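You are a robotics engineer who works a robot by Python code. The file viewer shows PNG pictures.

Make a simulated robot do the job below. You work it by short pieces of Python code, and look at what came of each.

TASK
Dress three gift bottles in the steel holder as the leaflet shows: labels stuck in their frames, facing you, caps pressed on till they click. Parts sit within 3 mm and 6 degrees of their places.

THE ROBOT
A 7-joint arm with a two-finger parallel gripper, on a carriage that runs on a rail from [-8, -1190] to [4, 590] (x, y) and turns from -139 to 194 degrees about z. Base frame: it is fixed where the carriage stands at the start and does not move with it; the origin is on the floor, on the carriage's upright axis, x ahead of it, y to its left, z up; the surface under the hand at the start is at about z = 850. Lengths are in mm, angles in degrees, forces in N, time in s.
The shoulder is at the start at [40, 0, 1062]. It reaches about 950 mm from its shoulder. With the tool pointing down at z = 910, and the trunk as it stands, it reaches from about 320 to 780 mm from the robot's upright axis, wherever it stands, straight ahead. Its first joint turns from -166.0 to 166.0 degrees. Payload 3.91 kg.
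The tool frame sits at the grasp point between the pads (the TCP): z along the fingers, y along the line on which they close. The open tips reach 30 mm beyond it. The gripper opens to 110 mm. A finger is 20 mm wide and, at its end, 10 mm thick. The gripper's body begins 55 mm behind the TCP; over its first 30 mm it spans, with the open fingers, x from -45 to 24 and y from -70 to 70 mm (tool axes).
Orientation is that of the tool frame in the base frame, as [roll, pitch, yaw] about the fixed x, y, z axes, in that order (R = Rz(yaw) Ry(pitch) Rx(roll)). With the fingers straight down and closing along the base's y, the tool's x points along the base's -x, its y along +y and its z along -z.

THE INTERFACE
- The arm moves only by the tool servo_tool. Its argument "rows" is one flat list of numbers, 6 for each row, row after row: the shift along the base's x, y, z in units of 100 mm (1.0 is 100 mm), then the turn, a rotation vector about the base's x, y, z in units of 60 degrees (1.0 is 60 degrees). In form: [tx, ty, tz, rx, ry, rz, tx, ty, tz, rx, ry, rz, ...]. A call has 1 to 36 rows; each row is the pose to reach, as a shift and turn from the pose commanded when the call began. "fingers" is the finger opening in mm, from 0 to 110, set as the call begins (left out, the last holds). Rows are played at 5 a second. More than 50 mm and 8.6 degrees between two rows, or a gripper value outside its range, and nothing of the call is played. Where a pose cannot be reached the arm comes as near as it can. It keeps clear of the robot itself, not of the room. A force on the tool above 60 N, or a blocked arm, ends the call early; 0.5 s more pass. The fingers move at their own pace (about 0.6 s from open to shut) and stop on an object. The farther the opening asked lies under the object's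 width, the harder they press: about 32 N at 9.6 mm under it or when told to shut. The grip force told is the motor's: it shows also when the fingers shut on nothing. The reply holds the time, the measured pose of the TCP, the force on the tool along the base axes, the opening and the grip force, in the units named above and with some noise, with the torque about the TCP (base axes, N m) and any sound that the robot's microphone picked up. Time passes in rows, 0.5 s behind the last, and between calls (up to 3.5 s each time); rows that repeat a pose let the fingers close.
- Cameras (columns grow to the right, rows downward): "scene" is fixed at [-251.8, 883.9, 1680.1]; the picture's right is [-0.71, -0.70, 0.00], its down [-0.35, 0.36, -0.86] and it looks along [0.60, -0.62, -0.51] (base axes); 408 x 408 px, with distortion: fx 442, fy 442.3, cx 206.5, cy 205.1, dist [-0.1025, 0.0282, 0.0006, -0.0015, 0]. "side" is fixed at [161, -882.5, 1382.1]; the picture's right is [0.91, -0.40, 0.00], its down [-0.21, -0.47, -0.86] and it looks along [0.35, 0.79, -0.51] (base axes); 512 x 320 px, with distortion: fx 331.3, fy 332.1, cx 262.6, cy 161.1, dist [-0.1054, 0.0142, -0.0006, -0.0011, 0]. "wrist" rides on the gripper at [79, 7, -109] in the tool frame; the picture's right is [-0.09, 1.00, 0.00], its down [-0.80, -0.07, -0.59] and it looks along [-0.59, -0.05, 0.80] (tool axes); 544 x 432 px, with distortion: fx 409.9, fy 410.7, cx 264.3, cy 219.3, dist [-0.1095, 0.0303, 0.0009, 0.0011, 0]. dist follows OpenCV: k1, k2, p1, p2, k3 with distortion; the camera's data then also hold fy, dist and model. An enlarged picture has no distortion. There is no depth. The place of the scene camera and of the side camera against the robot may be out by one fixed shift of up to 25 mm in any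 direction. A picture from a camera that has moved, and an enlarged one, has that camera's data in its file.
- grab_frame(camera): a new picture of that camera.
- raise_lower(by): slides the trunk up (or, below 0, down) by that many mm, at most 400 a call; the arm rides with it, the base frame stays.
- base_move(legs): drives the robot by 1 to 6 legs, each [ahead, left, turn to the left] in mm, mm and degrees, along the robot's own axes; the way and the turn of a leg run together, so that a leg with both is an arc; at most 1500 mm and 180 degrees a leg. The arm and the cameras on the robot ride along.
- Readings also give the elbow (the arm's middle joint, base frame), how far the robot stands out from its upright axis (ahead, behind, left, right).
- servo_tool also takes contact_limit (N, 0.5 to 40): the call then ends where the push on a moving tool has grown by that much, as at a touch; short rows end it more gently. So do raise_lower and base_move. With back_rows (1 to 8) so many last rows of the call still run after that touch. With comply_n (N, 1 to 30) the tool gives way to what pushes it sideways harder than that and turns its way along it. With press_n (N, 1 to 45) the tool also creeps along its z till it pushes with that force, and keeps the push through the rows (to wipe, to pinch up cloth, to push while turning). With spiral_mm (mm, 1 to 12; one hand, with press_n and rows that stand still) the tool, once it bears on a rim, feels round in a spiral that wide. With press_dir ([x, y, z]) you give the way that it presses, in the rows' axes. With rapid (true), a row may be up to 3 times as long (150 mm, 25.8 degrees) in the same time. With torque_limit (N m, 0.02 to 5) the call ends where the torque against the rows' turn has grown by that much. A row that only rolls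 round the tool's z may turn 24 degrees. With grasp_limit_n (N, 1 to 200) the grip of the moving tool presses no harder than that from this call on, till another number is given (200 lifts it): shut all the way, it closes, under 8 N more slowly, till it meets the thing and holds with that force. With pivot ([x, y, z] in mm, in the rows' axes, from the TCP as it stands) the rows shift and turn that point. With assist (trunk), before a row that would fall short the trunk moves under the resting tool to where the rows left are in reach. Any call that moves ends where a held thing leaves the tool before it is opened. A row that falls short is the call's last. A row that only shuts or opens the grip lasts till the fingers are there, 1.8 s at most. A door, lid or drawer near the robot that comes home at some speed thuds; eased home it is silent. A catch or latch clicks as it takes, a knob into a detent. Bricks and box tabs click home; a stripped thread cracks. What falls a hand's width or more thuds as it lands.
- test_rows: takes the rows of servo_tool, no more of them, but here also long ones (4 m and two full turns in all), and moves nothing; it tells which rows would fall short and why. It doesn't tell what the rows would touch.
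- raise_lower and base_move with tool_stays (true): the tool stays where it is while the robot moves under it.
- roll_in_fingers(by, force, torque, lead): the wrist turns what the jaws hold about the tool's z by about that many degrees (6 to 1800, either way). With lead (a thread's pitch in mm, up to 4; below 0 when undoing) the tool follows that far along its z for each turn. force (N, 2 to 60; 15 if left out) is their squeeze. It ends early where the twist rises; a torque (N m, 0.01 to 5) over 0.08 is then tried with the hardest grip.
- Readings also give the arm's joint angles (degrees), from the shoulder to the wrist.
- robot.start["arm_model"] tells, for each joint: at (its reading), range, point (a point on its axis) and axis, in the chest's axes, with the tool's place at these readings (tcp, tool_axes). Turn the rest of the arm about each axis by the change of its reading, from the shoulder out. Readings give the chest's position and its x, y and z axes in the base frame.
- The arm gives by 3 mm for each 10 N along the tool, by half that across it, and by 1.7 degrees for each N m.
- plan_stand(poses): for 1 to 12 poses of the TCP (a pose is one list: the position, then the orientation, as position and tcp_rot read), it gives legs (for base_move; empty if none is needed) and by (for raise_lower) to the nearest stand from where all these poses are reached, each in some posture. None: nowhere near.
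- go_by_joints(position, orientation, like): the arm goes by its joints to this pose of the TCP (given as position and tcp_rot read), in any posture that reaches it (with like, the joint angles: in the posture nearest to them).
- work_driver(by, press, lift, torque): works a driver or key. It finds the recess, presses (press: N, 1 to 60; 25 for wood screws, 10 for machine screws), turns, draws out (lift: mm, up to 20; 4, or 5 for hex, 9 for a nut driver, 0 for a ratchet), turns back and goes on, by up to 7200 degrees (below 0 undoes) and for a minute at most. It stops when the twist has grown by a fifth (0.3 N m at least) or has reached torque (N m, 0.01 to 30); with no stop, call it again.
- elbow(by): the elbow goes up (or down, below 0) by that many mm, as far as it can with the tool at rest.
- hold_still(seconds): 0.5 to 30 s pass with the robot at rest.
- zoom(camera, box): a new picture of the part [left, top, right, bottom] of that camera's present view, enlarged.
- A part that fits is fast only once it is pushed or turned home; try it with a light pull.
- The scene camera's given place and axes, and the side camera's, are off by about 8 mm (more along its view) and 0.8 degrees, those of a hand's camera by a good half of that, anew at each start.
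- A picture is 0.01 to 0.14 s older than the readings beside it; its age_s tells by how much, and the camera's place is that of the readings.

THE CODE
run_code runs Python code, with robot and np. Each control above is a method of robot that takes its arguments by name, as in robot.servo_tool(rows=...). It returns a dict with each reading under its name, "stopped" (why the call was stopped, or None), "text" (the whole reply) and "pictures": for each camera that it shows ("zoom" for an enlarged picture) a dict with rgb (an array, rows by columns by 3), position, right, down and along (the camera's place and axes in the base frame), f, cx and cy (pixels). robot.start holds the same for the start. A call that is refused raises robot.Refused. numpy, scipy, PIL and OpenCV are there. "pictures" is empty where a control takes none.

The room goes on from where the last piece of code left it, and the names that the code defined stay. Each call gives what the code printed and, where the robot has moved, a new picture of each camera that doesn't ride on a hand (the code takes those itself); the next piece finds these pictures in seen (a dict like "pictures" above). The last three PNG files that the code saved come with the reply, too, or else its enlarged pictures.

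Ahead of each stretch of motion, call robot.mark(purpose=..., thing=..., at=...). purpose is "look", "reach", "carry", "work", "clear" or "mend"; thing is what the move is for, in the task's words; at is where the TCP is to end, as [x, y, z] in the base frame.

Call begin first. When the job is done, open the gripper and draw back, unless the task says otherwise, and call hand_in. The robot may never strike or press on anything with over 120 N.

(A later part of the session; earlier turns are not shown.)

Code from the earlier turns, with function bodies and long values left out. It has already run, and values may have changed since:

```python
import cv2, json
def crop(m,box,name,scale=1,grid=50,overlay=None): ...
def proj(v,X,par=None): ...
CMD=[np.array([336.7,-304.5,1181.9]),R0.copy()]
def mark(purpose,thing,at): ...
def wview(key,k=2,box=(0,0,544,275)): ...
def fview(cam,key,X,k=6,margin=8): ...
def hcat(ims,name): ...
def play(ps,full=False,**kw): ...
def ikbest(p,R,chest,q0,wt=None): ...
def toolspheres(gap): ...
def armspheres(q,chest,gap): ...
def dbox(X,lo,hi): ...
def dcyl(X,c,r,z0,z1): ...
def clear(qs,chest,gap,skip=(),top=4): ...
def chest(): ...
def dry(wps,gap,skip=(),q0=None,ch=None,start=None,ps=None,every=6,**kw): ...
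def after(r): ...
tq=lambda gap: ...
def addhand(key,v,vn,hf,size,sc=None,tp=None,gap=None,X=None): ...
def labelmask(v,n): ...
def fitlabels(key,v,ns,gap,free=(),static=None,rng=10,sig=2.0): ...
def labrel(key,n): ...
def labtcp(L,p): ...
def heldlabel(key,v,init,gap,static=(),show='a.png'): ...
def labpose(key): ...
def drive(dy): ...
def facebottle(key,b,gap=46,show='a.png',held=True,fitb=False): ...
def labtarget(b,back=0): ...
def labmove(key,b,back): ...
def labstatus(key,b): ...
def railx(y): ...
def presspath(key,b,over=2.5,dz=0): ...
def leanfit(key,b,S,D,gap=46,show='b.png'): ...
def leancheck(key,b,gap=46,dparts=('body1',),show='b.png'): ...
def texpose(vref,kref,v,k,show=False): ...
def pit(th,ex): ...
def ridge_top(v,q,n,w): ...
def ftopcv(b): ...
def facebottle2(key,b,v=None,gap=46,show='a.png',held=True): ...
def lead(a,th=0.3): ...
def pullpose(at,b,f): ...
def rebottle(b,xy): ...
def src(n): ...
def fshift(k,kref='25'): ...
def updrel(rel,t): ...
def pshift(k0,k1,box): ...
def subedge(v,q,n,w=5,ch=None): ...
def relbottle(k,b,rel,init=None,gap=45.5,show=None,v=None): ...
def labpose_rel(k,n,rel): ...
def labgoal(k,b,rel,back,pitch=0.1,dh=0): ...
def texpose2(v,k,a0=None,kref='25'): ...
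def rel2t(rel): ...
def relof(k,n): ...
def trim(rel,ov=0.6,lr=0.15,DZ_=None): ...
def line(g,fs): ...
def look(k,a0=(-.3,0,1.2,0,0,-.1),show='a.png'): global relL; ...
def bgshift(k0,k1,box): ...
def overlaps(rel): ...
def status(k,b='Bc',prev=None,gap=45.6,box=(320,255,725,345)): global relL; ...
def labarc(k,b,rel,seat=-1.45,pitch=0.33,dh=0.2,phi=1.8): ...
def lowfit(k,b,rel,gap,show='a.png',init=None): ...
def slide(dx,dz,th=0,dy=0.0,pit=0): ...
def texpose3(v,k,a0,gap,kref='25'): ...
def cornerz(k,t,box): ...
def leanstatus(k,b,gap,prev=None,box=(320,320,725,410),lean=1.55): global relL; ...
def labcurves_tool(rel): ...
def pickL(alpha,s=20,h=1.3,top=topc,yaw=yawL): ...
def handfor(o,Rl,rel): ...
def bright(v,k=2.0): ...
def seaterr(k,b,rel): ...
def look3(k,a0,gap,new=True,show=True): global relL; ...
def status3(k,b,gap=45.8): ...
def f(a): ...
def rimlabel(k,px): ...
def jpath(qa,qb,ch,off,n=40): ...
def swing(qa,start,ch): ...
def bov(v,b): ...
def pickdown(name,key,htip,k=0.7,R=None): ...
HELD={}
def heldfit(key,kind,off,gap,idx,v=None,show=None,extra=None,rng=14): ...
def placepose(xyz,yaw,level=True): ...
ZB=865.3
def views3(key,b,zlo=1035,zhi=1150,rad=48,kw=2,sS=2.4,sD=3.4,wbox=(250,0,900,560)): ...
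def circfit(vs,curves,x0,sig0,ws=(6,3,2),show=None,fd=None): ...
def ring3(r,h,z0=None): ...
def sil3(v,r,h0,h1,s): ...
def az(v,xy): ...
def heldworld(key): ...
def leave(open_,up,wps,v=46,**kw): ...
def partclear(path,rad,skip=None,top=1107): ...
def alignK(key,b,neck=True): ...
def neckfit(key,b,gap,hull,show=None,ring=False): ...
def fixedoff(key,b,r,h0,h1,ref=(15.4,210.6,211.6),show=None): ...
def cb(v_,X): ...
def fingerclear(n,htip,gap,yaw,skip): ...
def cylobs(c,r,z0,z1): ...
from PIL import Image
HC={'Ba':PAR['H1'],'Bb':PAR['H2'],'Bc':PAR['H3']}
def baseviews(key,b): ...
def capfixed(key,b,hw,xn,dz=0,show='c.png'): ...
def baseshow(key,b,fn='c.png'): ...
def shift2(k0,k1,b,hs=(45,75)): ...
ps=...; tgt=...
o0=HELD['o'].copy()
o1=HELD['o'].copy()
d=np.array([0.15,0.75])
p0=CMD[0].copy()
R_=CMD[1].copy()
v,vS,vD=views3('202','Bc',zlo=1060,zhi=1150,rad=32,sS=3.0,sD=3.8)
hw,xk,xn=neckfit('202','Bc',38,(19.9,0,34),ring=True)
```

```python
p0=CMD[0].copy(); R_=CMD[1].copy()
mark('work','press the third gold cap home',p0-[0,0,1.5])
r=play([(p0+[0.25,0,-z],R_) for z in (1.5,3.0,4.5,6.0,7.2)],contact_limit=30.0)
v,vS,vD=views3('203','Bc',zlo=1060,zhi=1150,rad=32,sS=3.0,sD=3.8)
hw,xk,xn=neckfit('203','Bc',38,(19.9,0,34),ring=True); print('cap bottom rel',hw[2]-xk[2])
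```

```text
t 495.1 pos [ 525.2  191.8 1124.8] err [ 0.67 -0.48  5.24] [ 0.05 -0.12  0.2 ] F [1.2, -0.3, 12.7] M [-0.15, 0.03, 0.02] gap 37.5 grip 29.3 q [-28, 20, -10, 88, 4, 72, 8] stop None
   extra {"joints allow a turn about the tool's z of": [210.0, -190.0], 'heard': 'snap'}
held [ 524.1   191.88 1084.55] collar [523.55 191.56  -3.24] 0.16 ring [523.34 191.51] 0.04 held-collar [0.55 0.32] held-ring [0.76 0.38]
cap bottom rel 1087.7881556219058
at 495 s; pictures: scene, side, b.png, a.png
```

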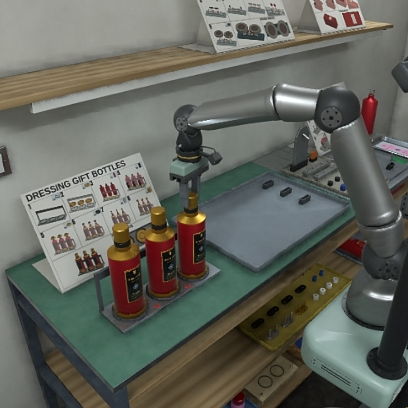

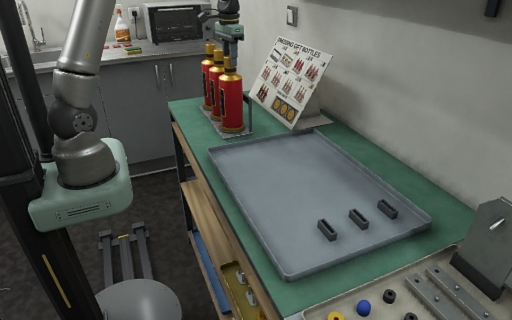

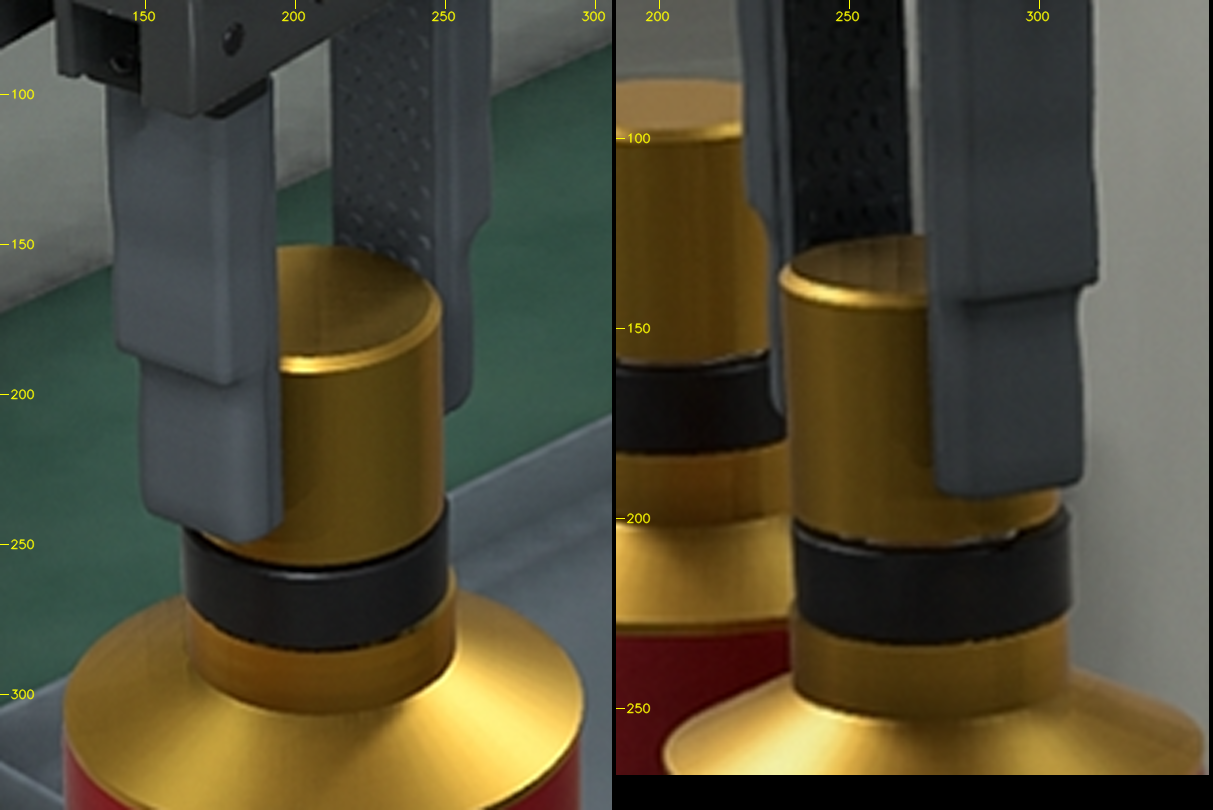

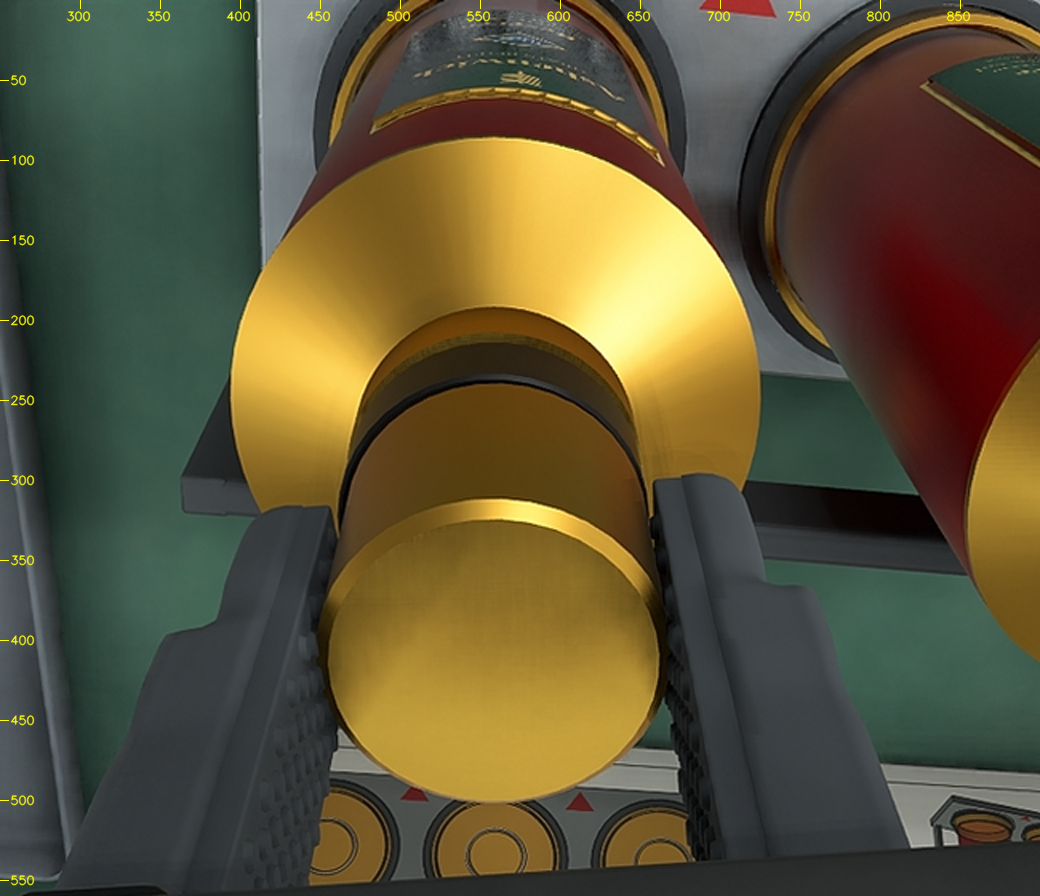

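```python
p0=CMD[0].copy(); R_=CMD[1].copy()
mark('work','light pull on the third gold cap',p0+[0,0,9.8])
r=play([(p0+[0,0,z],R_) for z in (3,6,8.5,9.8,9.8,9.8)])
v,vS,vD=views3('204','Bc',zlo=1060,zhi=1150,rad=32,sS=3.0,sD=3.8)
hw,xk,xn=neckfit('204','Bc',38,(19.9,0,34),ring=True); print('cap bottom rel',hw[2]-xk[2])
baseshow('204','Bc'); print(shift2('201','204','Bc'))
```

```text
t 496.4 pos [ 524.7  192.3 1125.5] err [ 0.17  0.02 -3.86] [0.16 0.41 0.1 ] F [0.1, -0.7, -6.2] M [-0.01, -0.02, -0.01] gap 37.5 grip 29.5 q [-28, 20, -10, 88, 4, 72, 8] stop None
   extra {'mean force': [0.12, 0.1, -6.31], "joints allow a turn about the tool's z of": [210.0, -190.0]}
held [ 523.74  192.12 1089.58] collar [523.03 191.89   1.83] 0.16 ring [522.93 191.77] 0.05 held-collar [0.71 0.23] held-ring [0.81 0.34]
cap bottom rel 1087.7510842169036
[-0.4   0.27  0.84]
at 496 s; pictures: scene, side, b.png, a.png, c.png
```

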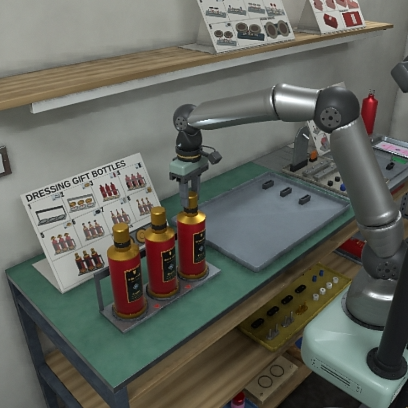

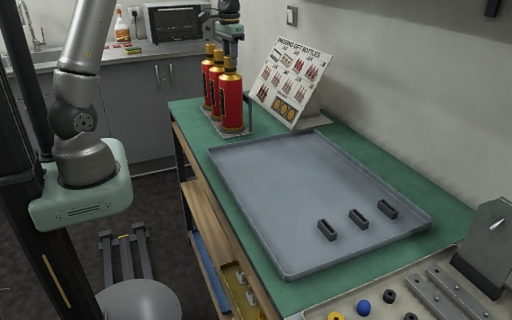

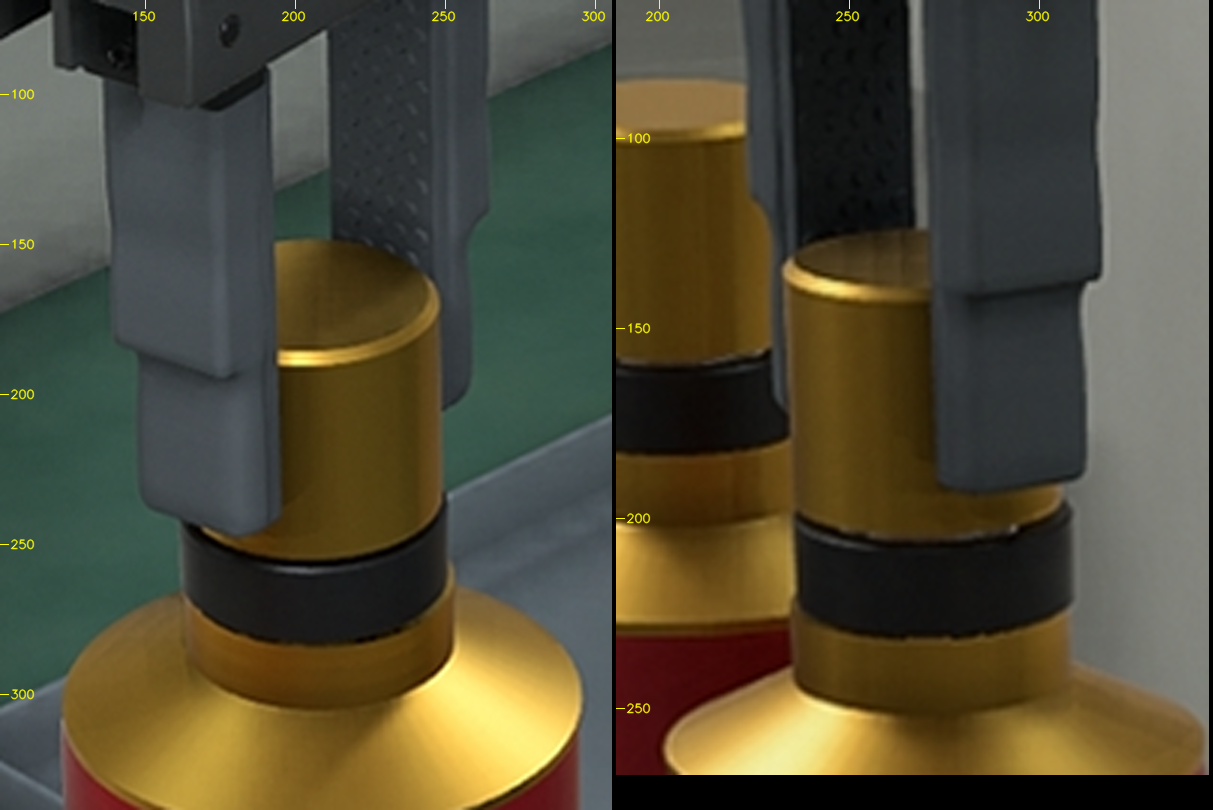

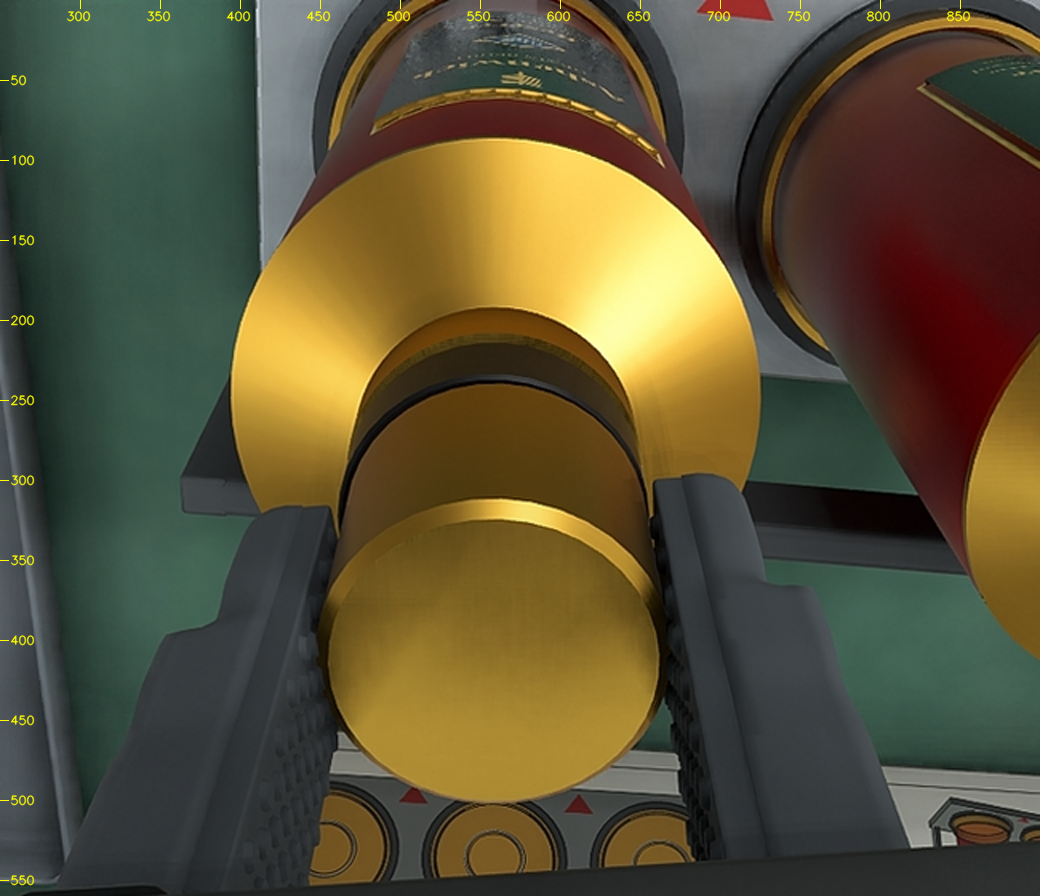

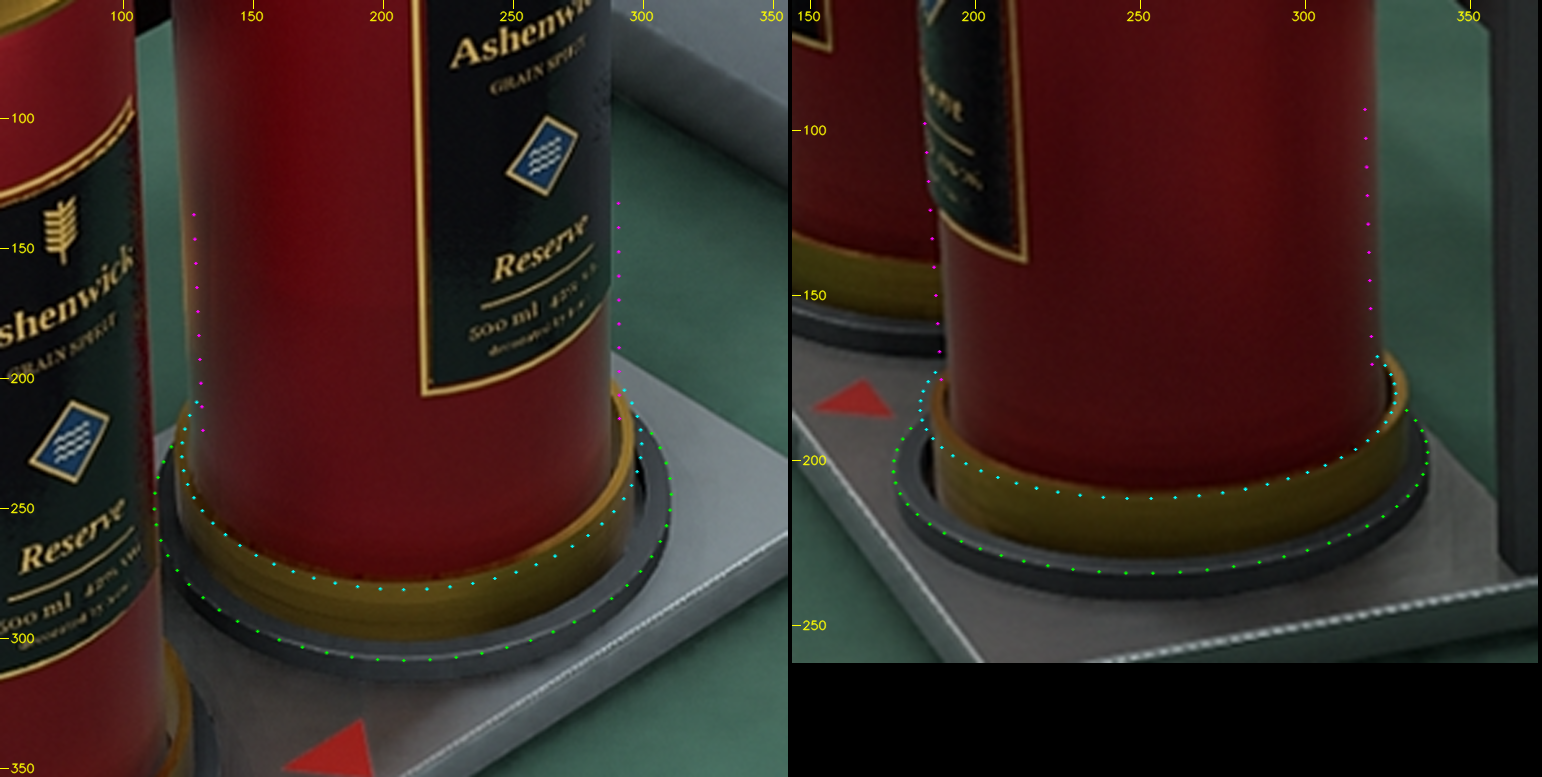

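```python
p0=CMD[0].copy(); R_=CMD[1].copy(); d=np.array([-0.9,-0.15])
mark('work','set the near bottle back after the pull',p0+np.r_[d,-3.8])
r=play([(p0+np.r_[d,z],R_) for z in (0,-1.3,-2.7,-3.8)])
baseshow('205','Bc'); print(shift2('201','205','Bc'))
```

```text
t 497.5 pos [ 523.2  191.7 1124.9] err [-0.43 -0.43 -0.66] [ 0.2   0.21 -0.  ] F [0.2, 0.3, 1.4] M [-0.05, -0.02, 0.0] gap 37.5 grip 29.4 q [-28, 20, -10, 88, 4, 72, 8] stop None
   extra {"joints allow a turn about the tool's z of": [210.0, -190.0]}
[-1.28  0.18  0.14]
at 498 s; pictures: scene, side, c.png
```

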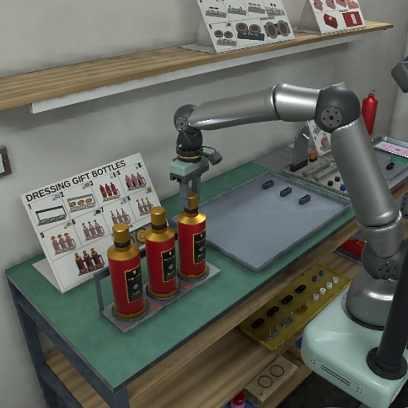

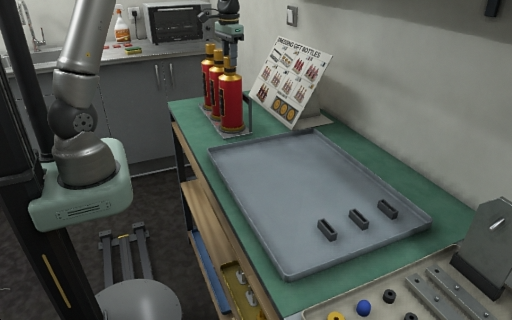

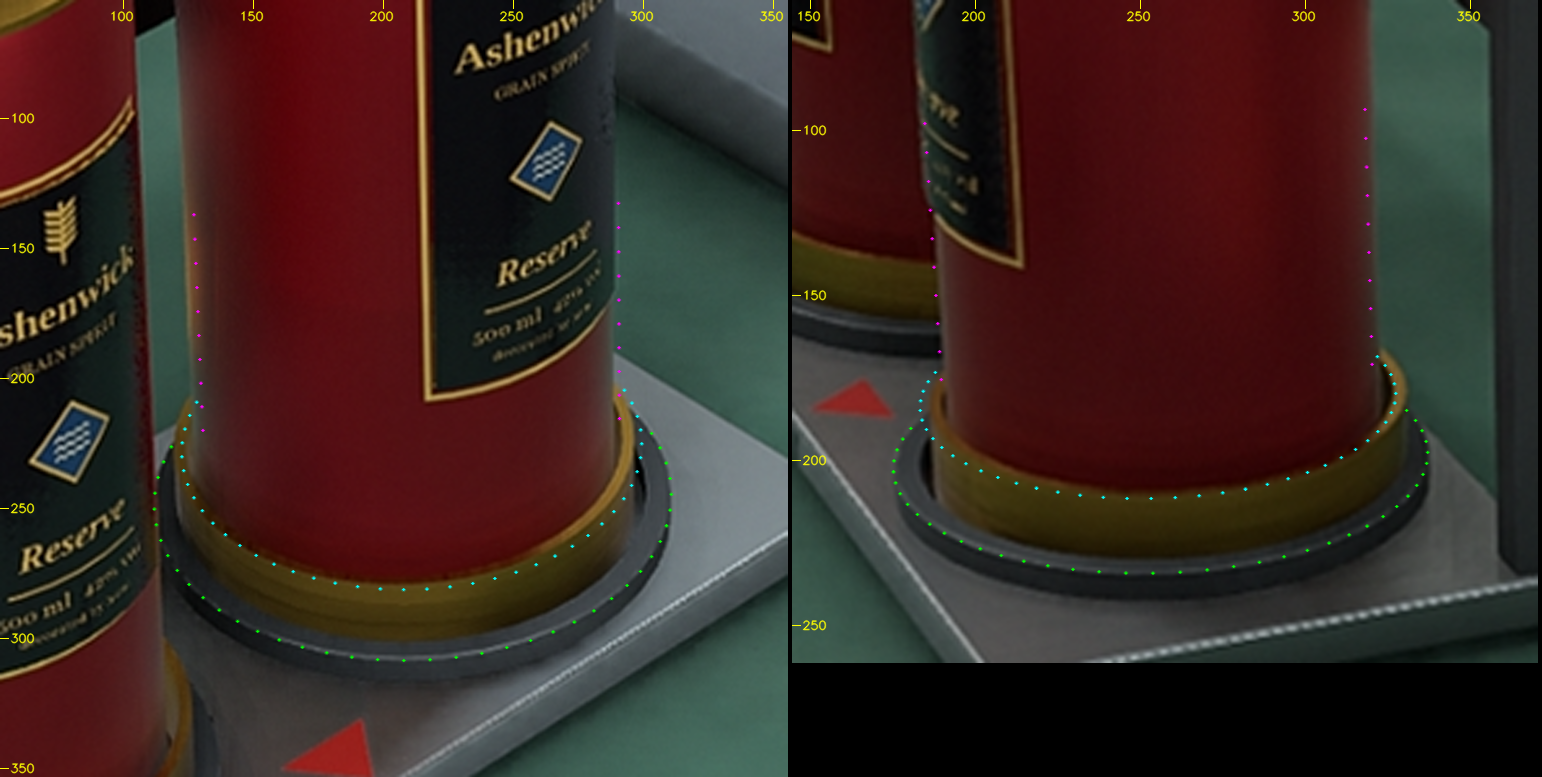

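```python
from scipy.ndimage import map_coordinates
CUR={'Ba':HC['Ba']+[0.9,-0.7],'Bb':HC['Bb']+[0.3,-0.2],'Bc':HC['Bc']+[1.1,0.1]}
def labelcheck(key):
    out={}; strips=[]
    for b in ('Ba','Bb','Bc'):
        X=np.array([[CUR[b][0]+x,CUR[b][1]+y,z] for x in (-42,42) for y in (-42,42) for z in (880,1040)])
        row=[]
        for cam,(a0,a1) in (('scene',(120,165)),('side',(195,240))):
            v_=fview(cam,key+b+'L',X,margin=0)
            A=np.arange(a0,a1,0.1); Hh=np.arange(170,20,-0.5)
            AA,HH=np.meshgrid(np.radians(A),Hh)
            Pn=np.stack([CUR[b][0]+40.0*np.cos(AA),CUR[b][1]+40.0*np.sin(AA),ZB+HH],-1).reshape(-1,3)
            q=proj(v_,Pn); im=np.stack([map_coordinates(v_['rgb'][...,c].astype(float),[q[:,1],q[:,0]],order=1) for c in range(3)],-1).reshape(len(Hh),len(A),3)
            g_=im[...,1]-0.6*im[...,2]
            res=[]
            for h0,h1 in ((55,75),(115,135)):
                pr=g_[(Hh>h0)&(Hh<h1)].mean(0); res.append(round(float(A[pr.argmax()]),1))
            row.append(res); strips.append(cv2.resize(np.clip(im*1.5,0,255).astype(np.uint8),(220,700)))
        out[b]=row; print(b,'left edge (low,high)',row[0],'right edge',row[1],'centre',round(float(np.mean(row)),1))
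    Image.fromarray(np.hstack(strips)).save('a.png'); return out
labelcheck('205')
print('holder front',180+np.degrees(np.arctan2(-(HC['Ba'][0]-HC['Bc'][0]),HC['Ba'][1]-HC['Bc'][1])))
```

```text
Ba left edge (low,high) [144.2, 144.2] right edge [214.9, 238.4] centre 185.4
Bb left edge (low,high) [144.9, 144.8] right edge [215.1, 215.1] centre 180.0
Bc left edge (low,high) [143.3, 143.4] right edge [214.3, 214.5] centre 178.9
holder front 179.62847262587837
at 498 s; pictures: a.png
```

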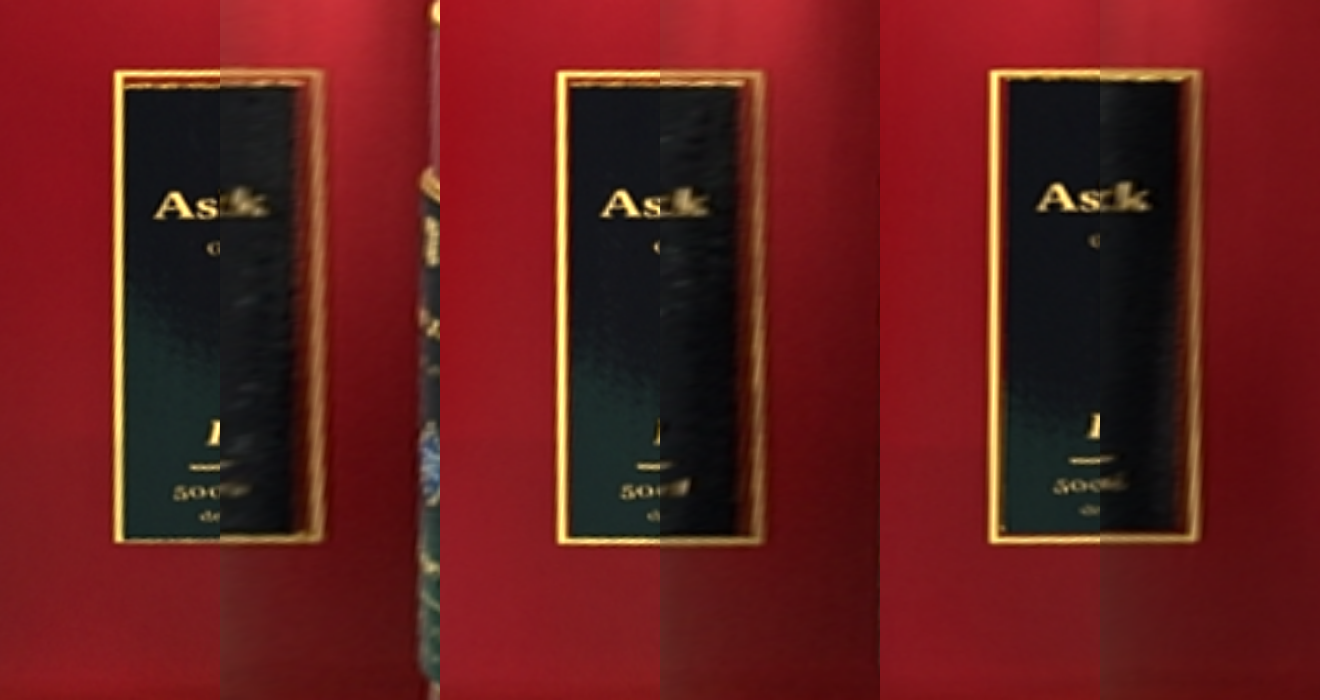

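```python
end=np.array([385,90,1215.])
ps=leave(60,68,[(end,CMD[1].copy())],v=40)
qs=dry(None,60,ps=ps,skip=('Bc','TBc'),every=3)
print(clear(qs[4:],chest(),60,top=4))
mark('clear','finished gift bottles',end)
r=play(ps,fingers=60.0)
X=np.array([[x,y,z] for x in (470,580) for y in (130,480) for z in (850,1130)])
vS=fview('scene','206',X,margin=0); vD=fview('side','206',X,margin=0)
hcat([crop(vS,cb(vS,X),None,1.25,100),crop(vD,cb(vD,X),None,1.6,100)],'b.png')
v=wview('206',2); crop(v,[0,0,3000,3000],'a.png',1.2,100)
```

```text
rows 10 maxerr 0.0 max dq [0. 6. 0. 7. 1. 5. 1.] margin 34.2
    [-29  20 -10  88   4  72   8] [ 189   76 1406]
    [-29  19 -10  81   4  81   9] [ 182   72 1410]
    [-28   2 -11  99   1  80   7] [  88   19 1441]
    [-27  -7 -12 106  -1  80   5] [  38   -8 1444]
    [-27  -7 -12 106  -1  80   5] [  38   -8 1444]
  clear [('TBb', (49, 0, 'hand')), ('Bb', (57, 0, 'hand')), ('shelf', (111, 2, 'fore')), ('rail', (112, 0, 'hand'))]
[('TBc', (46, 0, 'hand')), ('Bc', (64, 0, 'hand')), ('TBb', (91, 0, 'hand')), ('Bb', (105, 0, 'hand'))]
t 500.1 pos [ 384.7   88.  1213.9] err [-0.3 -2.  -1.1] [0.21 0.11 0.1 ] F [0.1, 0.1, 0.0] M [0.02, -0.02, 0.0] gap 59.9 grip 0.0 q [-25, -7, -11, 106, 0, 80, 5] stop None
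   extra {"joints allow a turn about the tool's z of": [170.0, -180.0]}
at 500 s; pictures: scene, side, b.png, a.png
```

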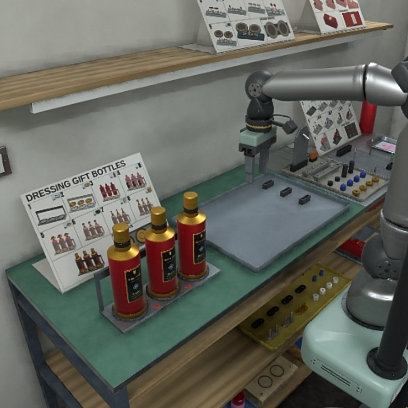

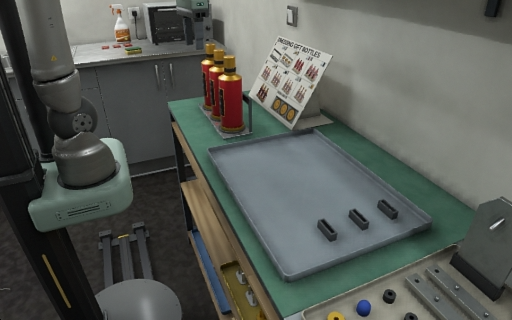

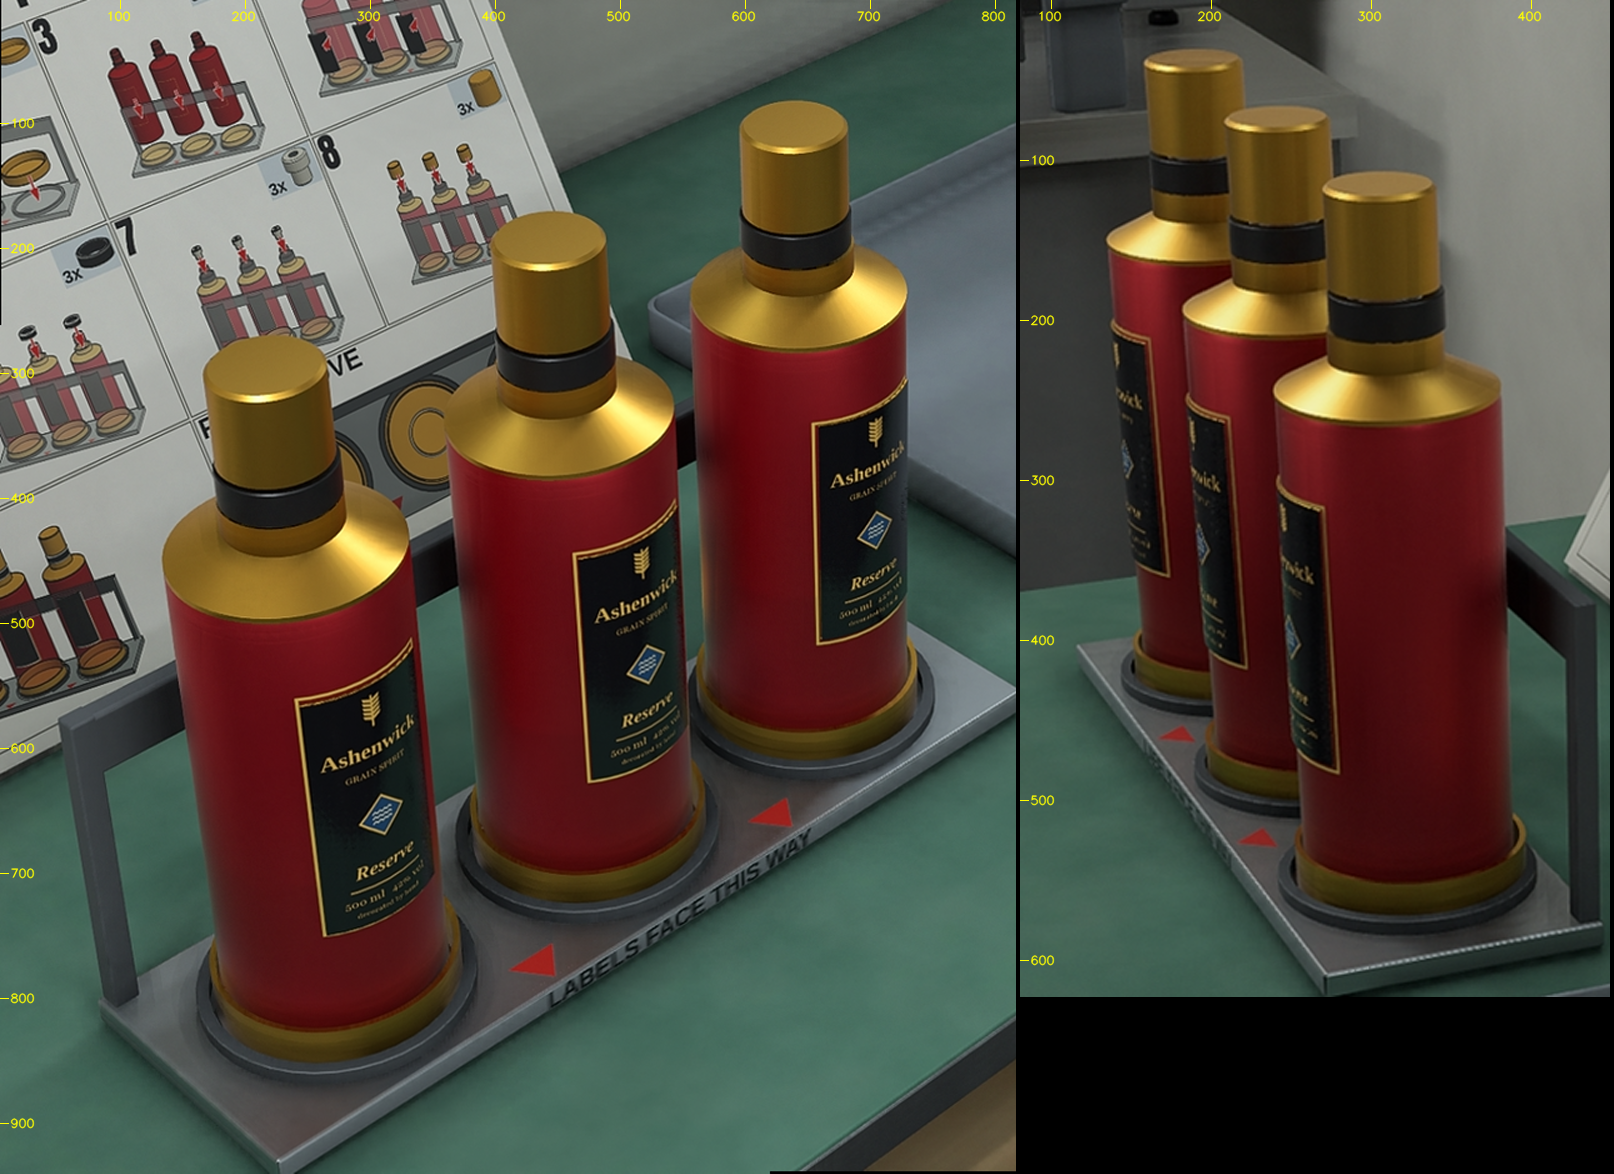

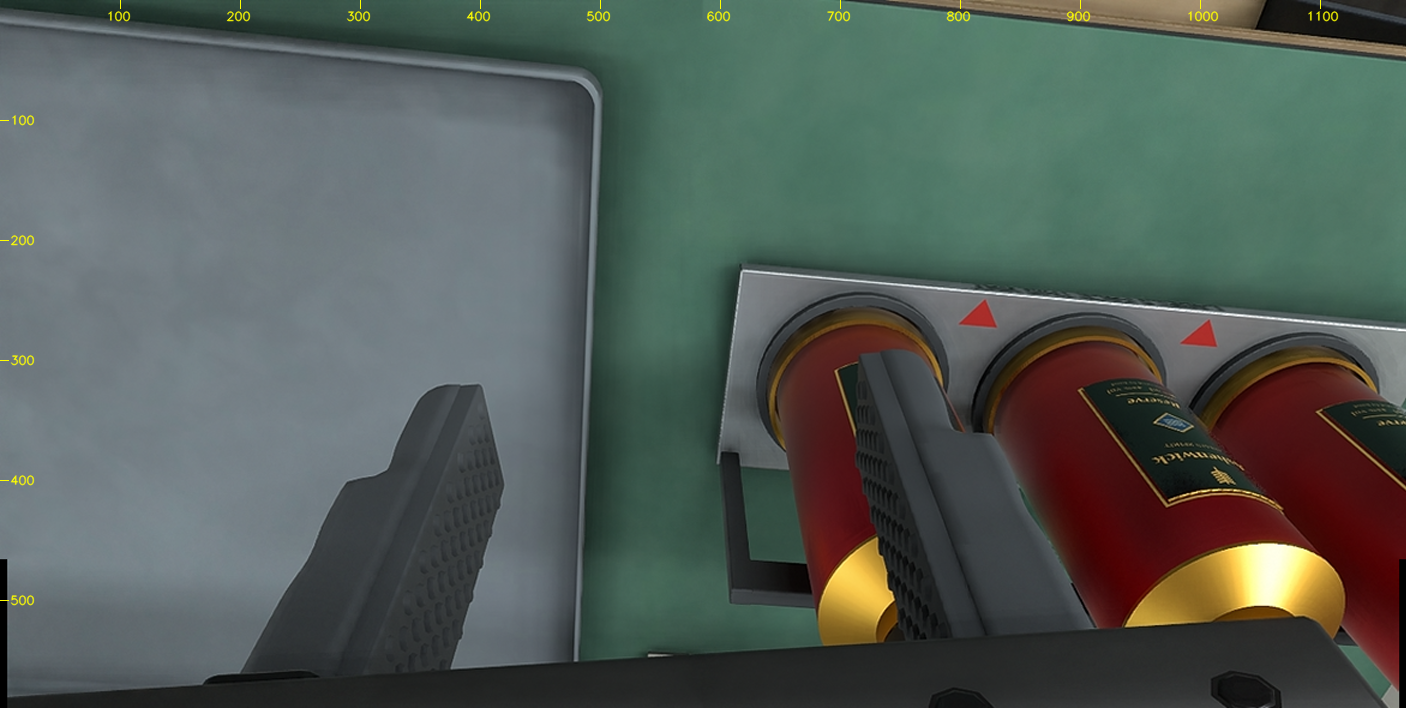

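```python
st=robot.start['pictures'] if 'pictures' in robot.start else robot.start
rows_=[]
for cam in ('scene','side'):
    a_=st[cam]['rgb']; b_=robot.grab_frame(camera=cam)['pictures'][cam]['rgb']
    s=900/a_.shape[1]; rows_.append(np.hstack([cv2.resize(np.ascontiguousarray(x),None,fx=s,fy=s,interpolation=cv2.INTER_CUBIC) for x in (a_,b_)]))
Image.fromarray(np.vstack(rows_)).save('b.png')
for b,k0 in (('Ba','188'),('Bb','194'),('Bc','205')):
    baseviews('207',b); print(b,'moved since set down',shift2(k0,'207',b))
labelcheck('207')
```

```text
Traceback (most recent call last):
  File "code324", line 8, in <module>
    baseviews('207',b); print(b,'moved since set down',shift2(k0,'207',b))
    ~~~~~~~~~^^^^^^^^^
  File "code291", line 5, in baseviews
    return fview('scene',key+b,X,margin=0),fview('side',key+b,X,margin=0),X
           ~~~~~^^^^^^^^^^^^^^^^^^^^^^^^^^
  File "code19", line 13, in fview
    v=mosaic(cam,fixedbox(cam,X,margin),k); VIEWS[{'scene':'S','side':'D'}[cam]+key]=v; return v
                 ~~~~~~~~^^^^^^^^^^^^^^
  File "code19", line 4, in fixedbox
    p=st['pictures'][cam]; v=dict(cam=cam,pos=np.array(p['position'],float),R=camR(p),f=1.,cx=0.,cy=0.)
      ~~^^^^^^^^^^^^
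KeyError: 'pictures'
at 500 s; pictures: b.png
```

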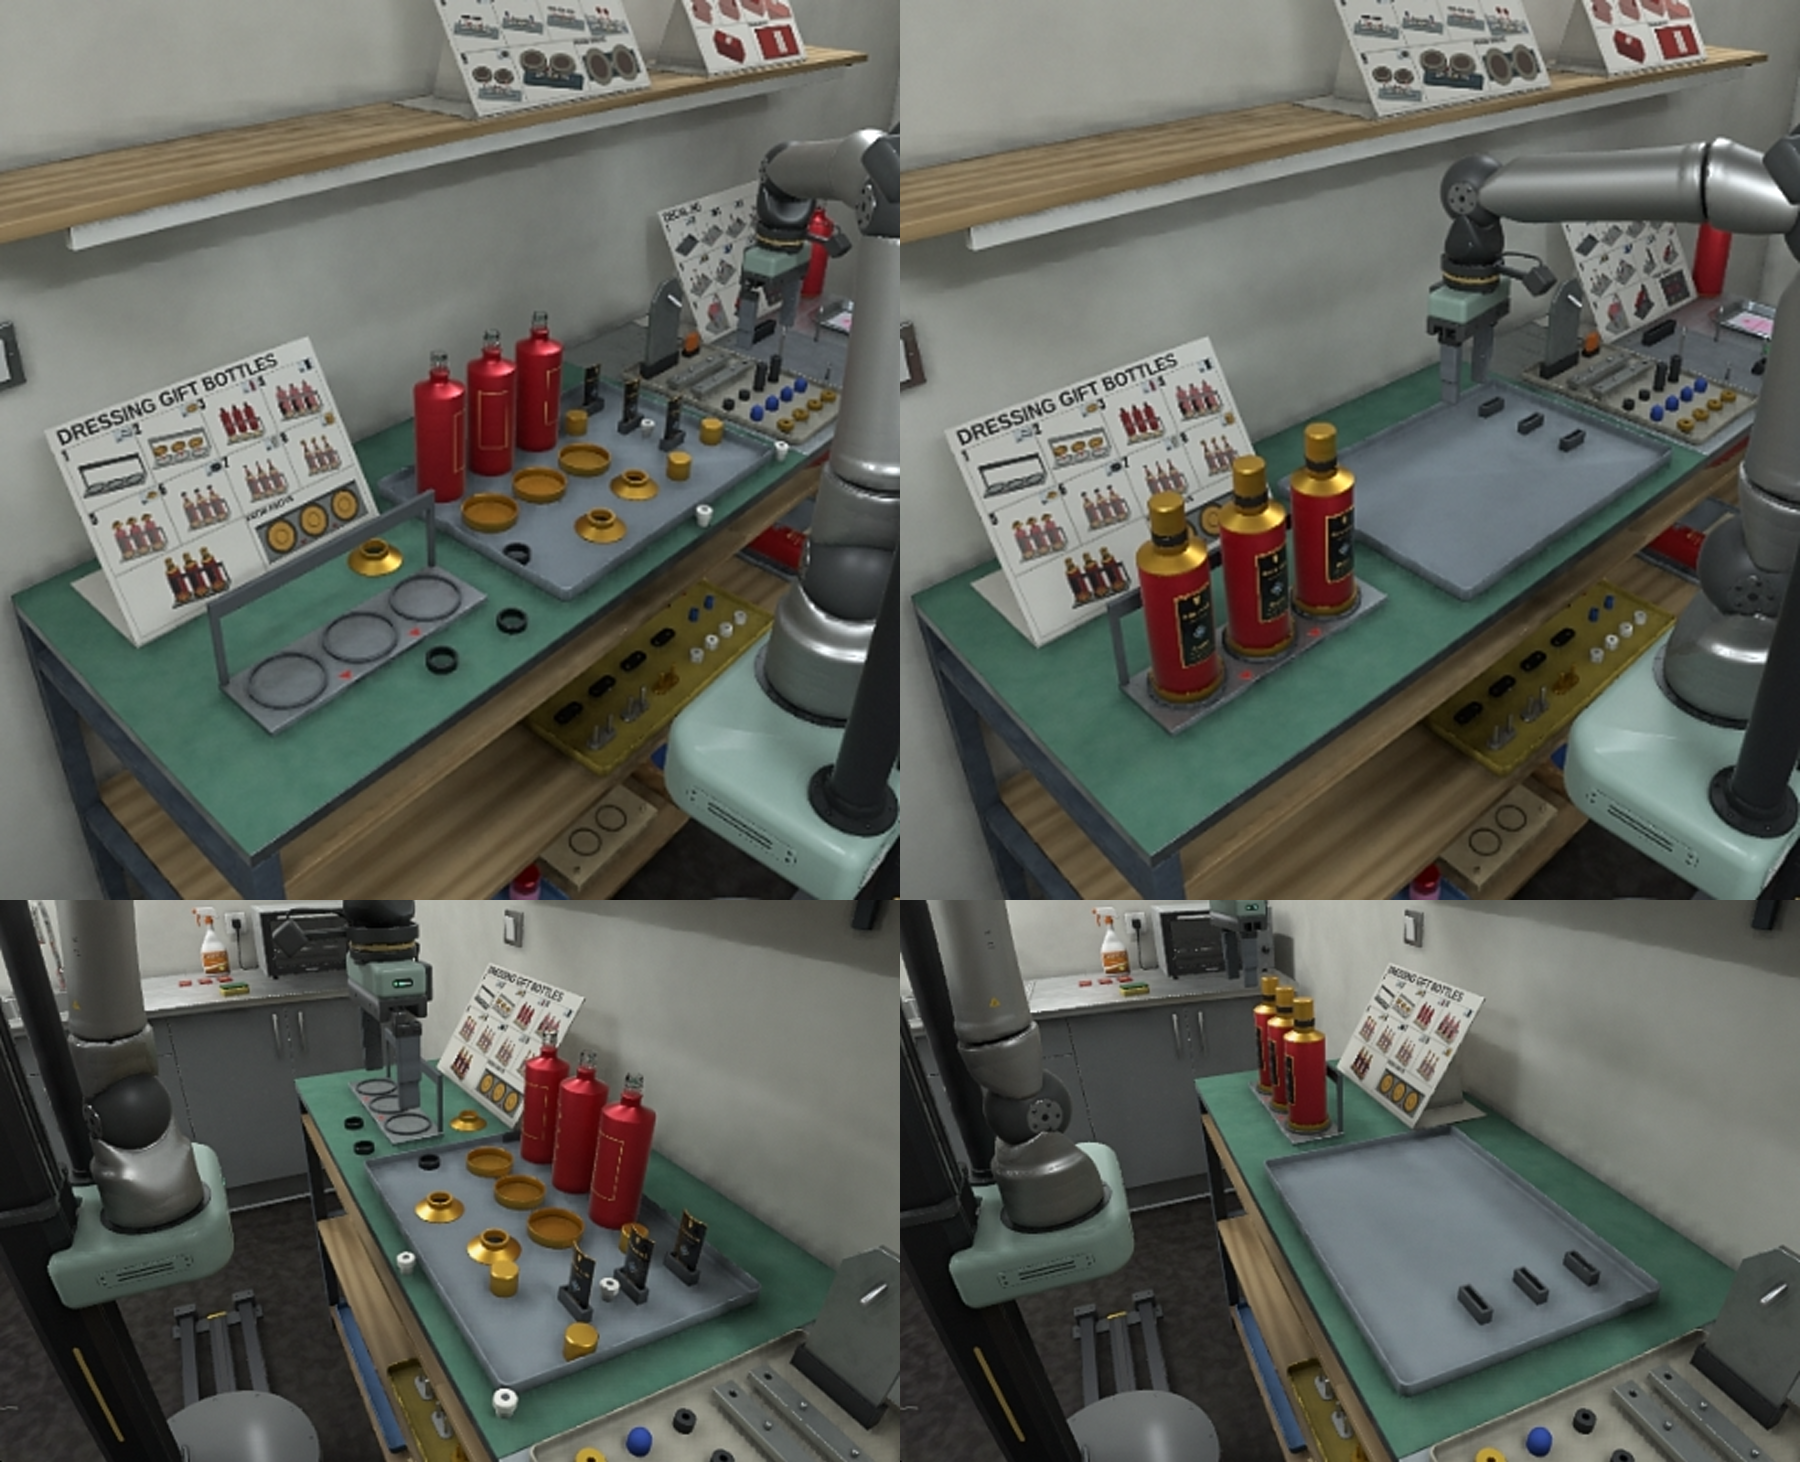

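```python
st=robot.start
for b,k0 in (('Ba','188'),('Bb','194'),('Bc','205')):
    baseviews('207',b); print(b,'moved since set down',shift2(k0,'207',b))
labelcheck('207')
```

```text
Ba moved since set down [-0.1  -0.25 -0.07]
Bb moved since set down [-0.02 -0.01  0.  ]
Bc moved since set down [-0.1   0.08 -0.08]
Ba left edge (low,high) [144.2, 144.2] right edge [214.9, 238.4] centre 185.4
Bb left edge (low,high) [144.9, 144.8] right edge [215.0, 215.1] centre 180.0
Bc left edge (low,high) [143.2, 143.0] right edge [214.1, 214.1] centre 178.6
at 500 s; pictures: a.png
```

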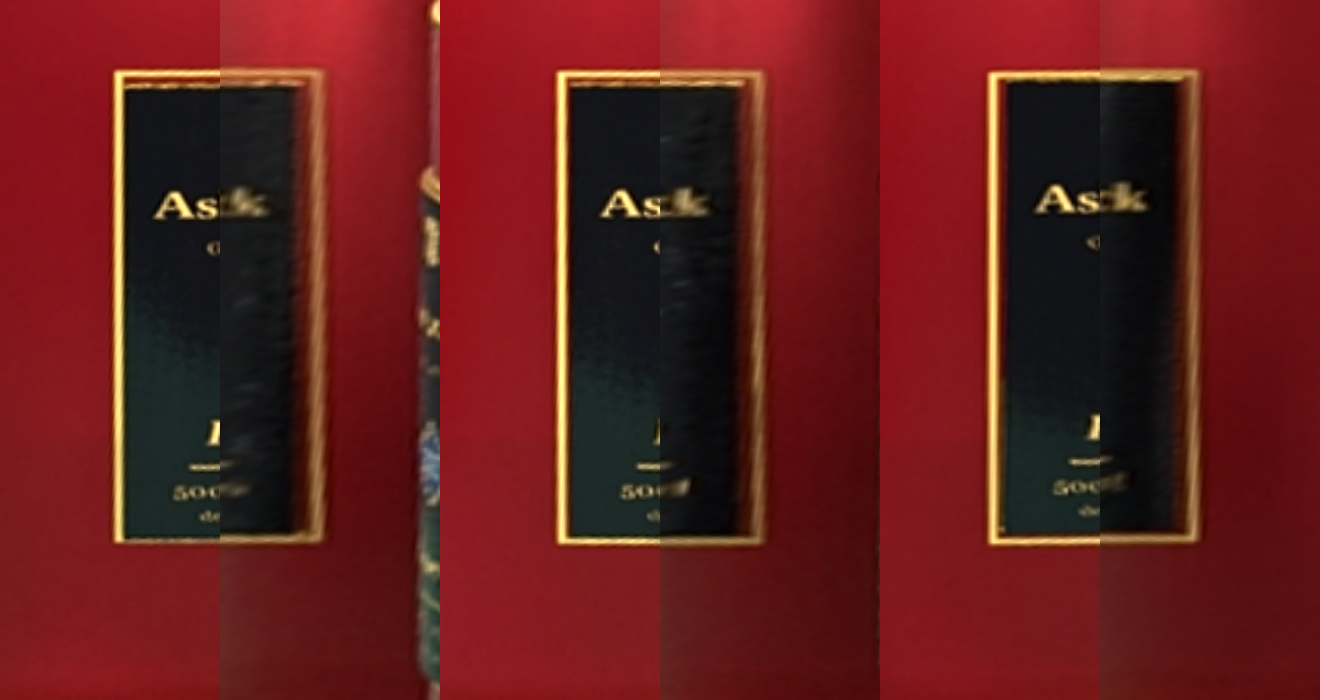

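Request:
hand_in()

```text
Handed in.
```

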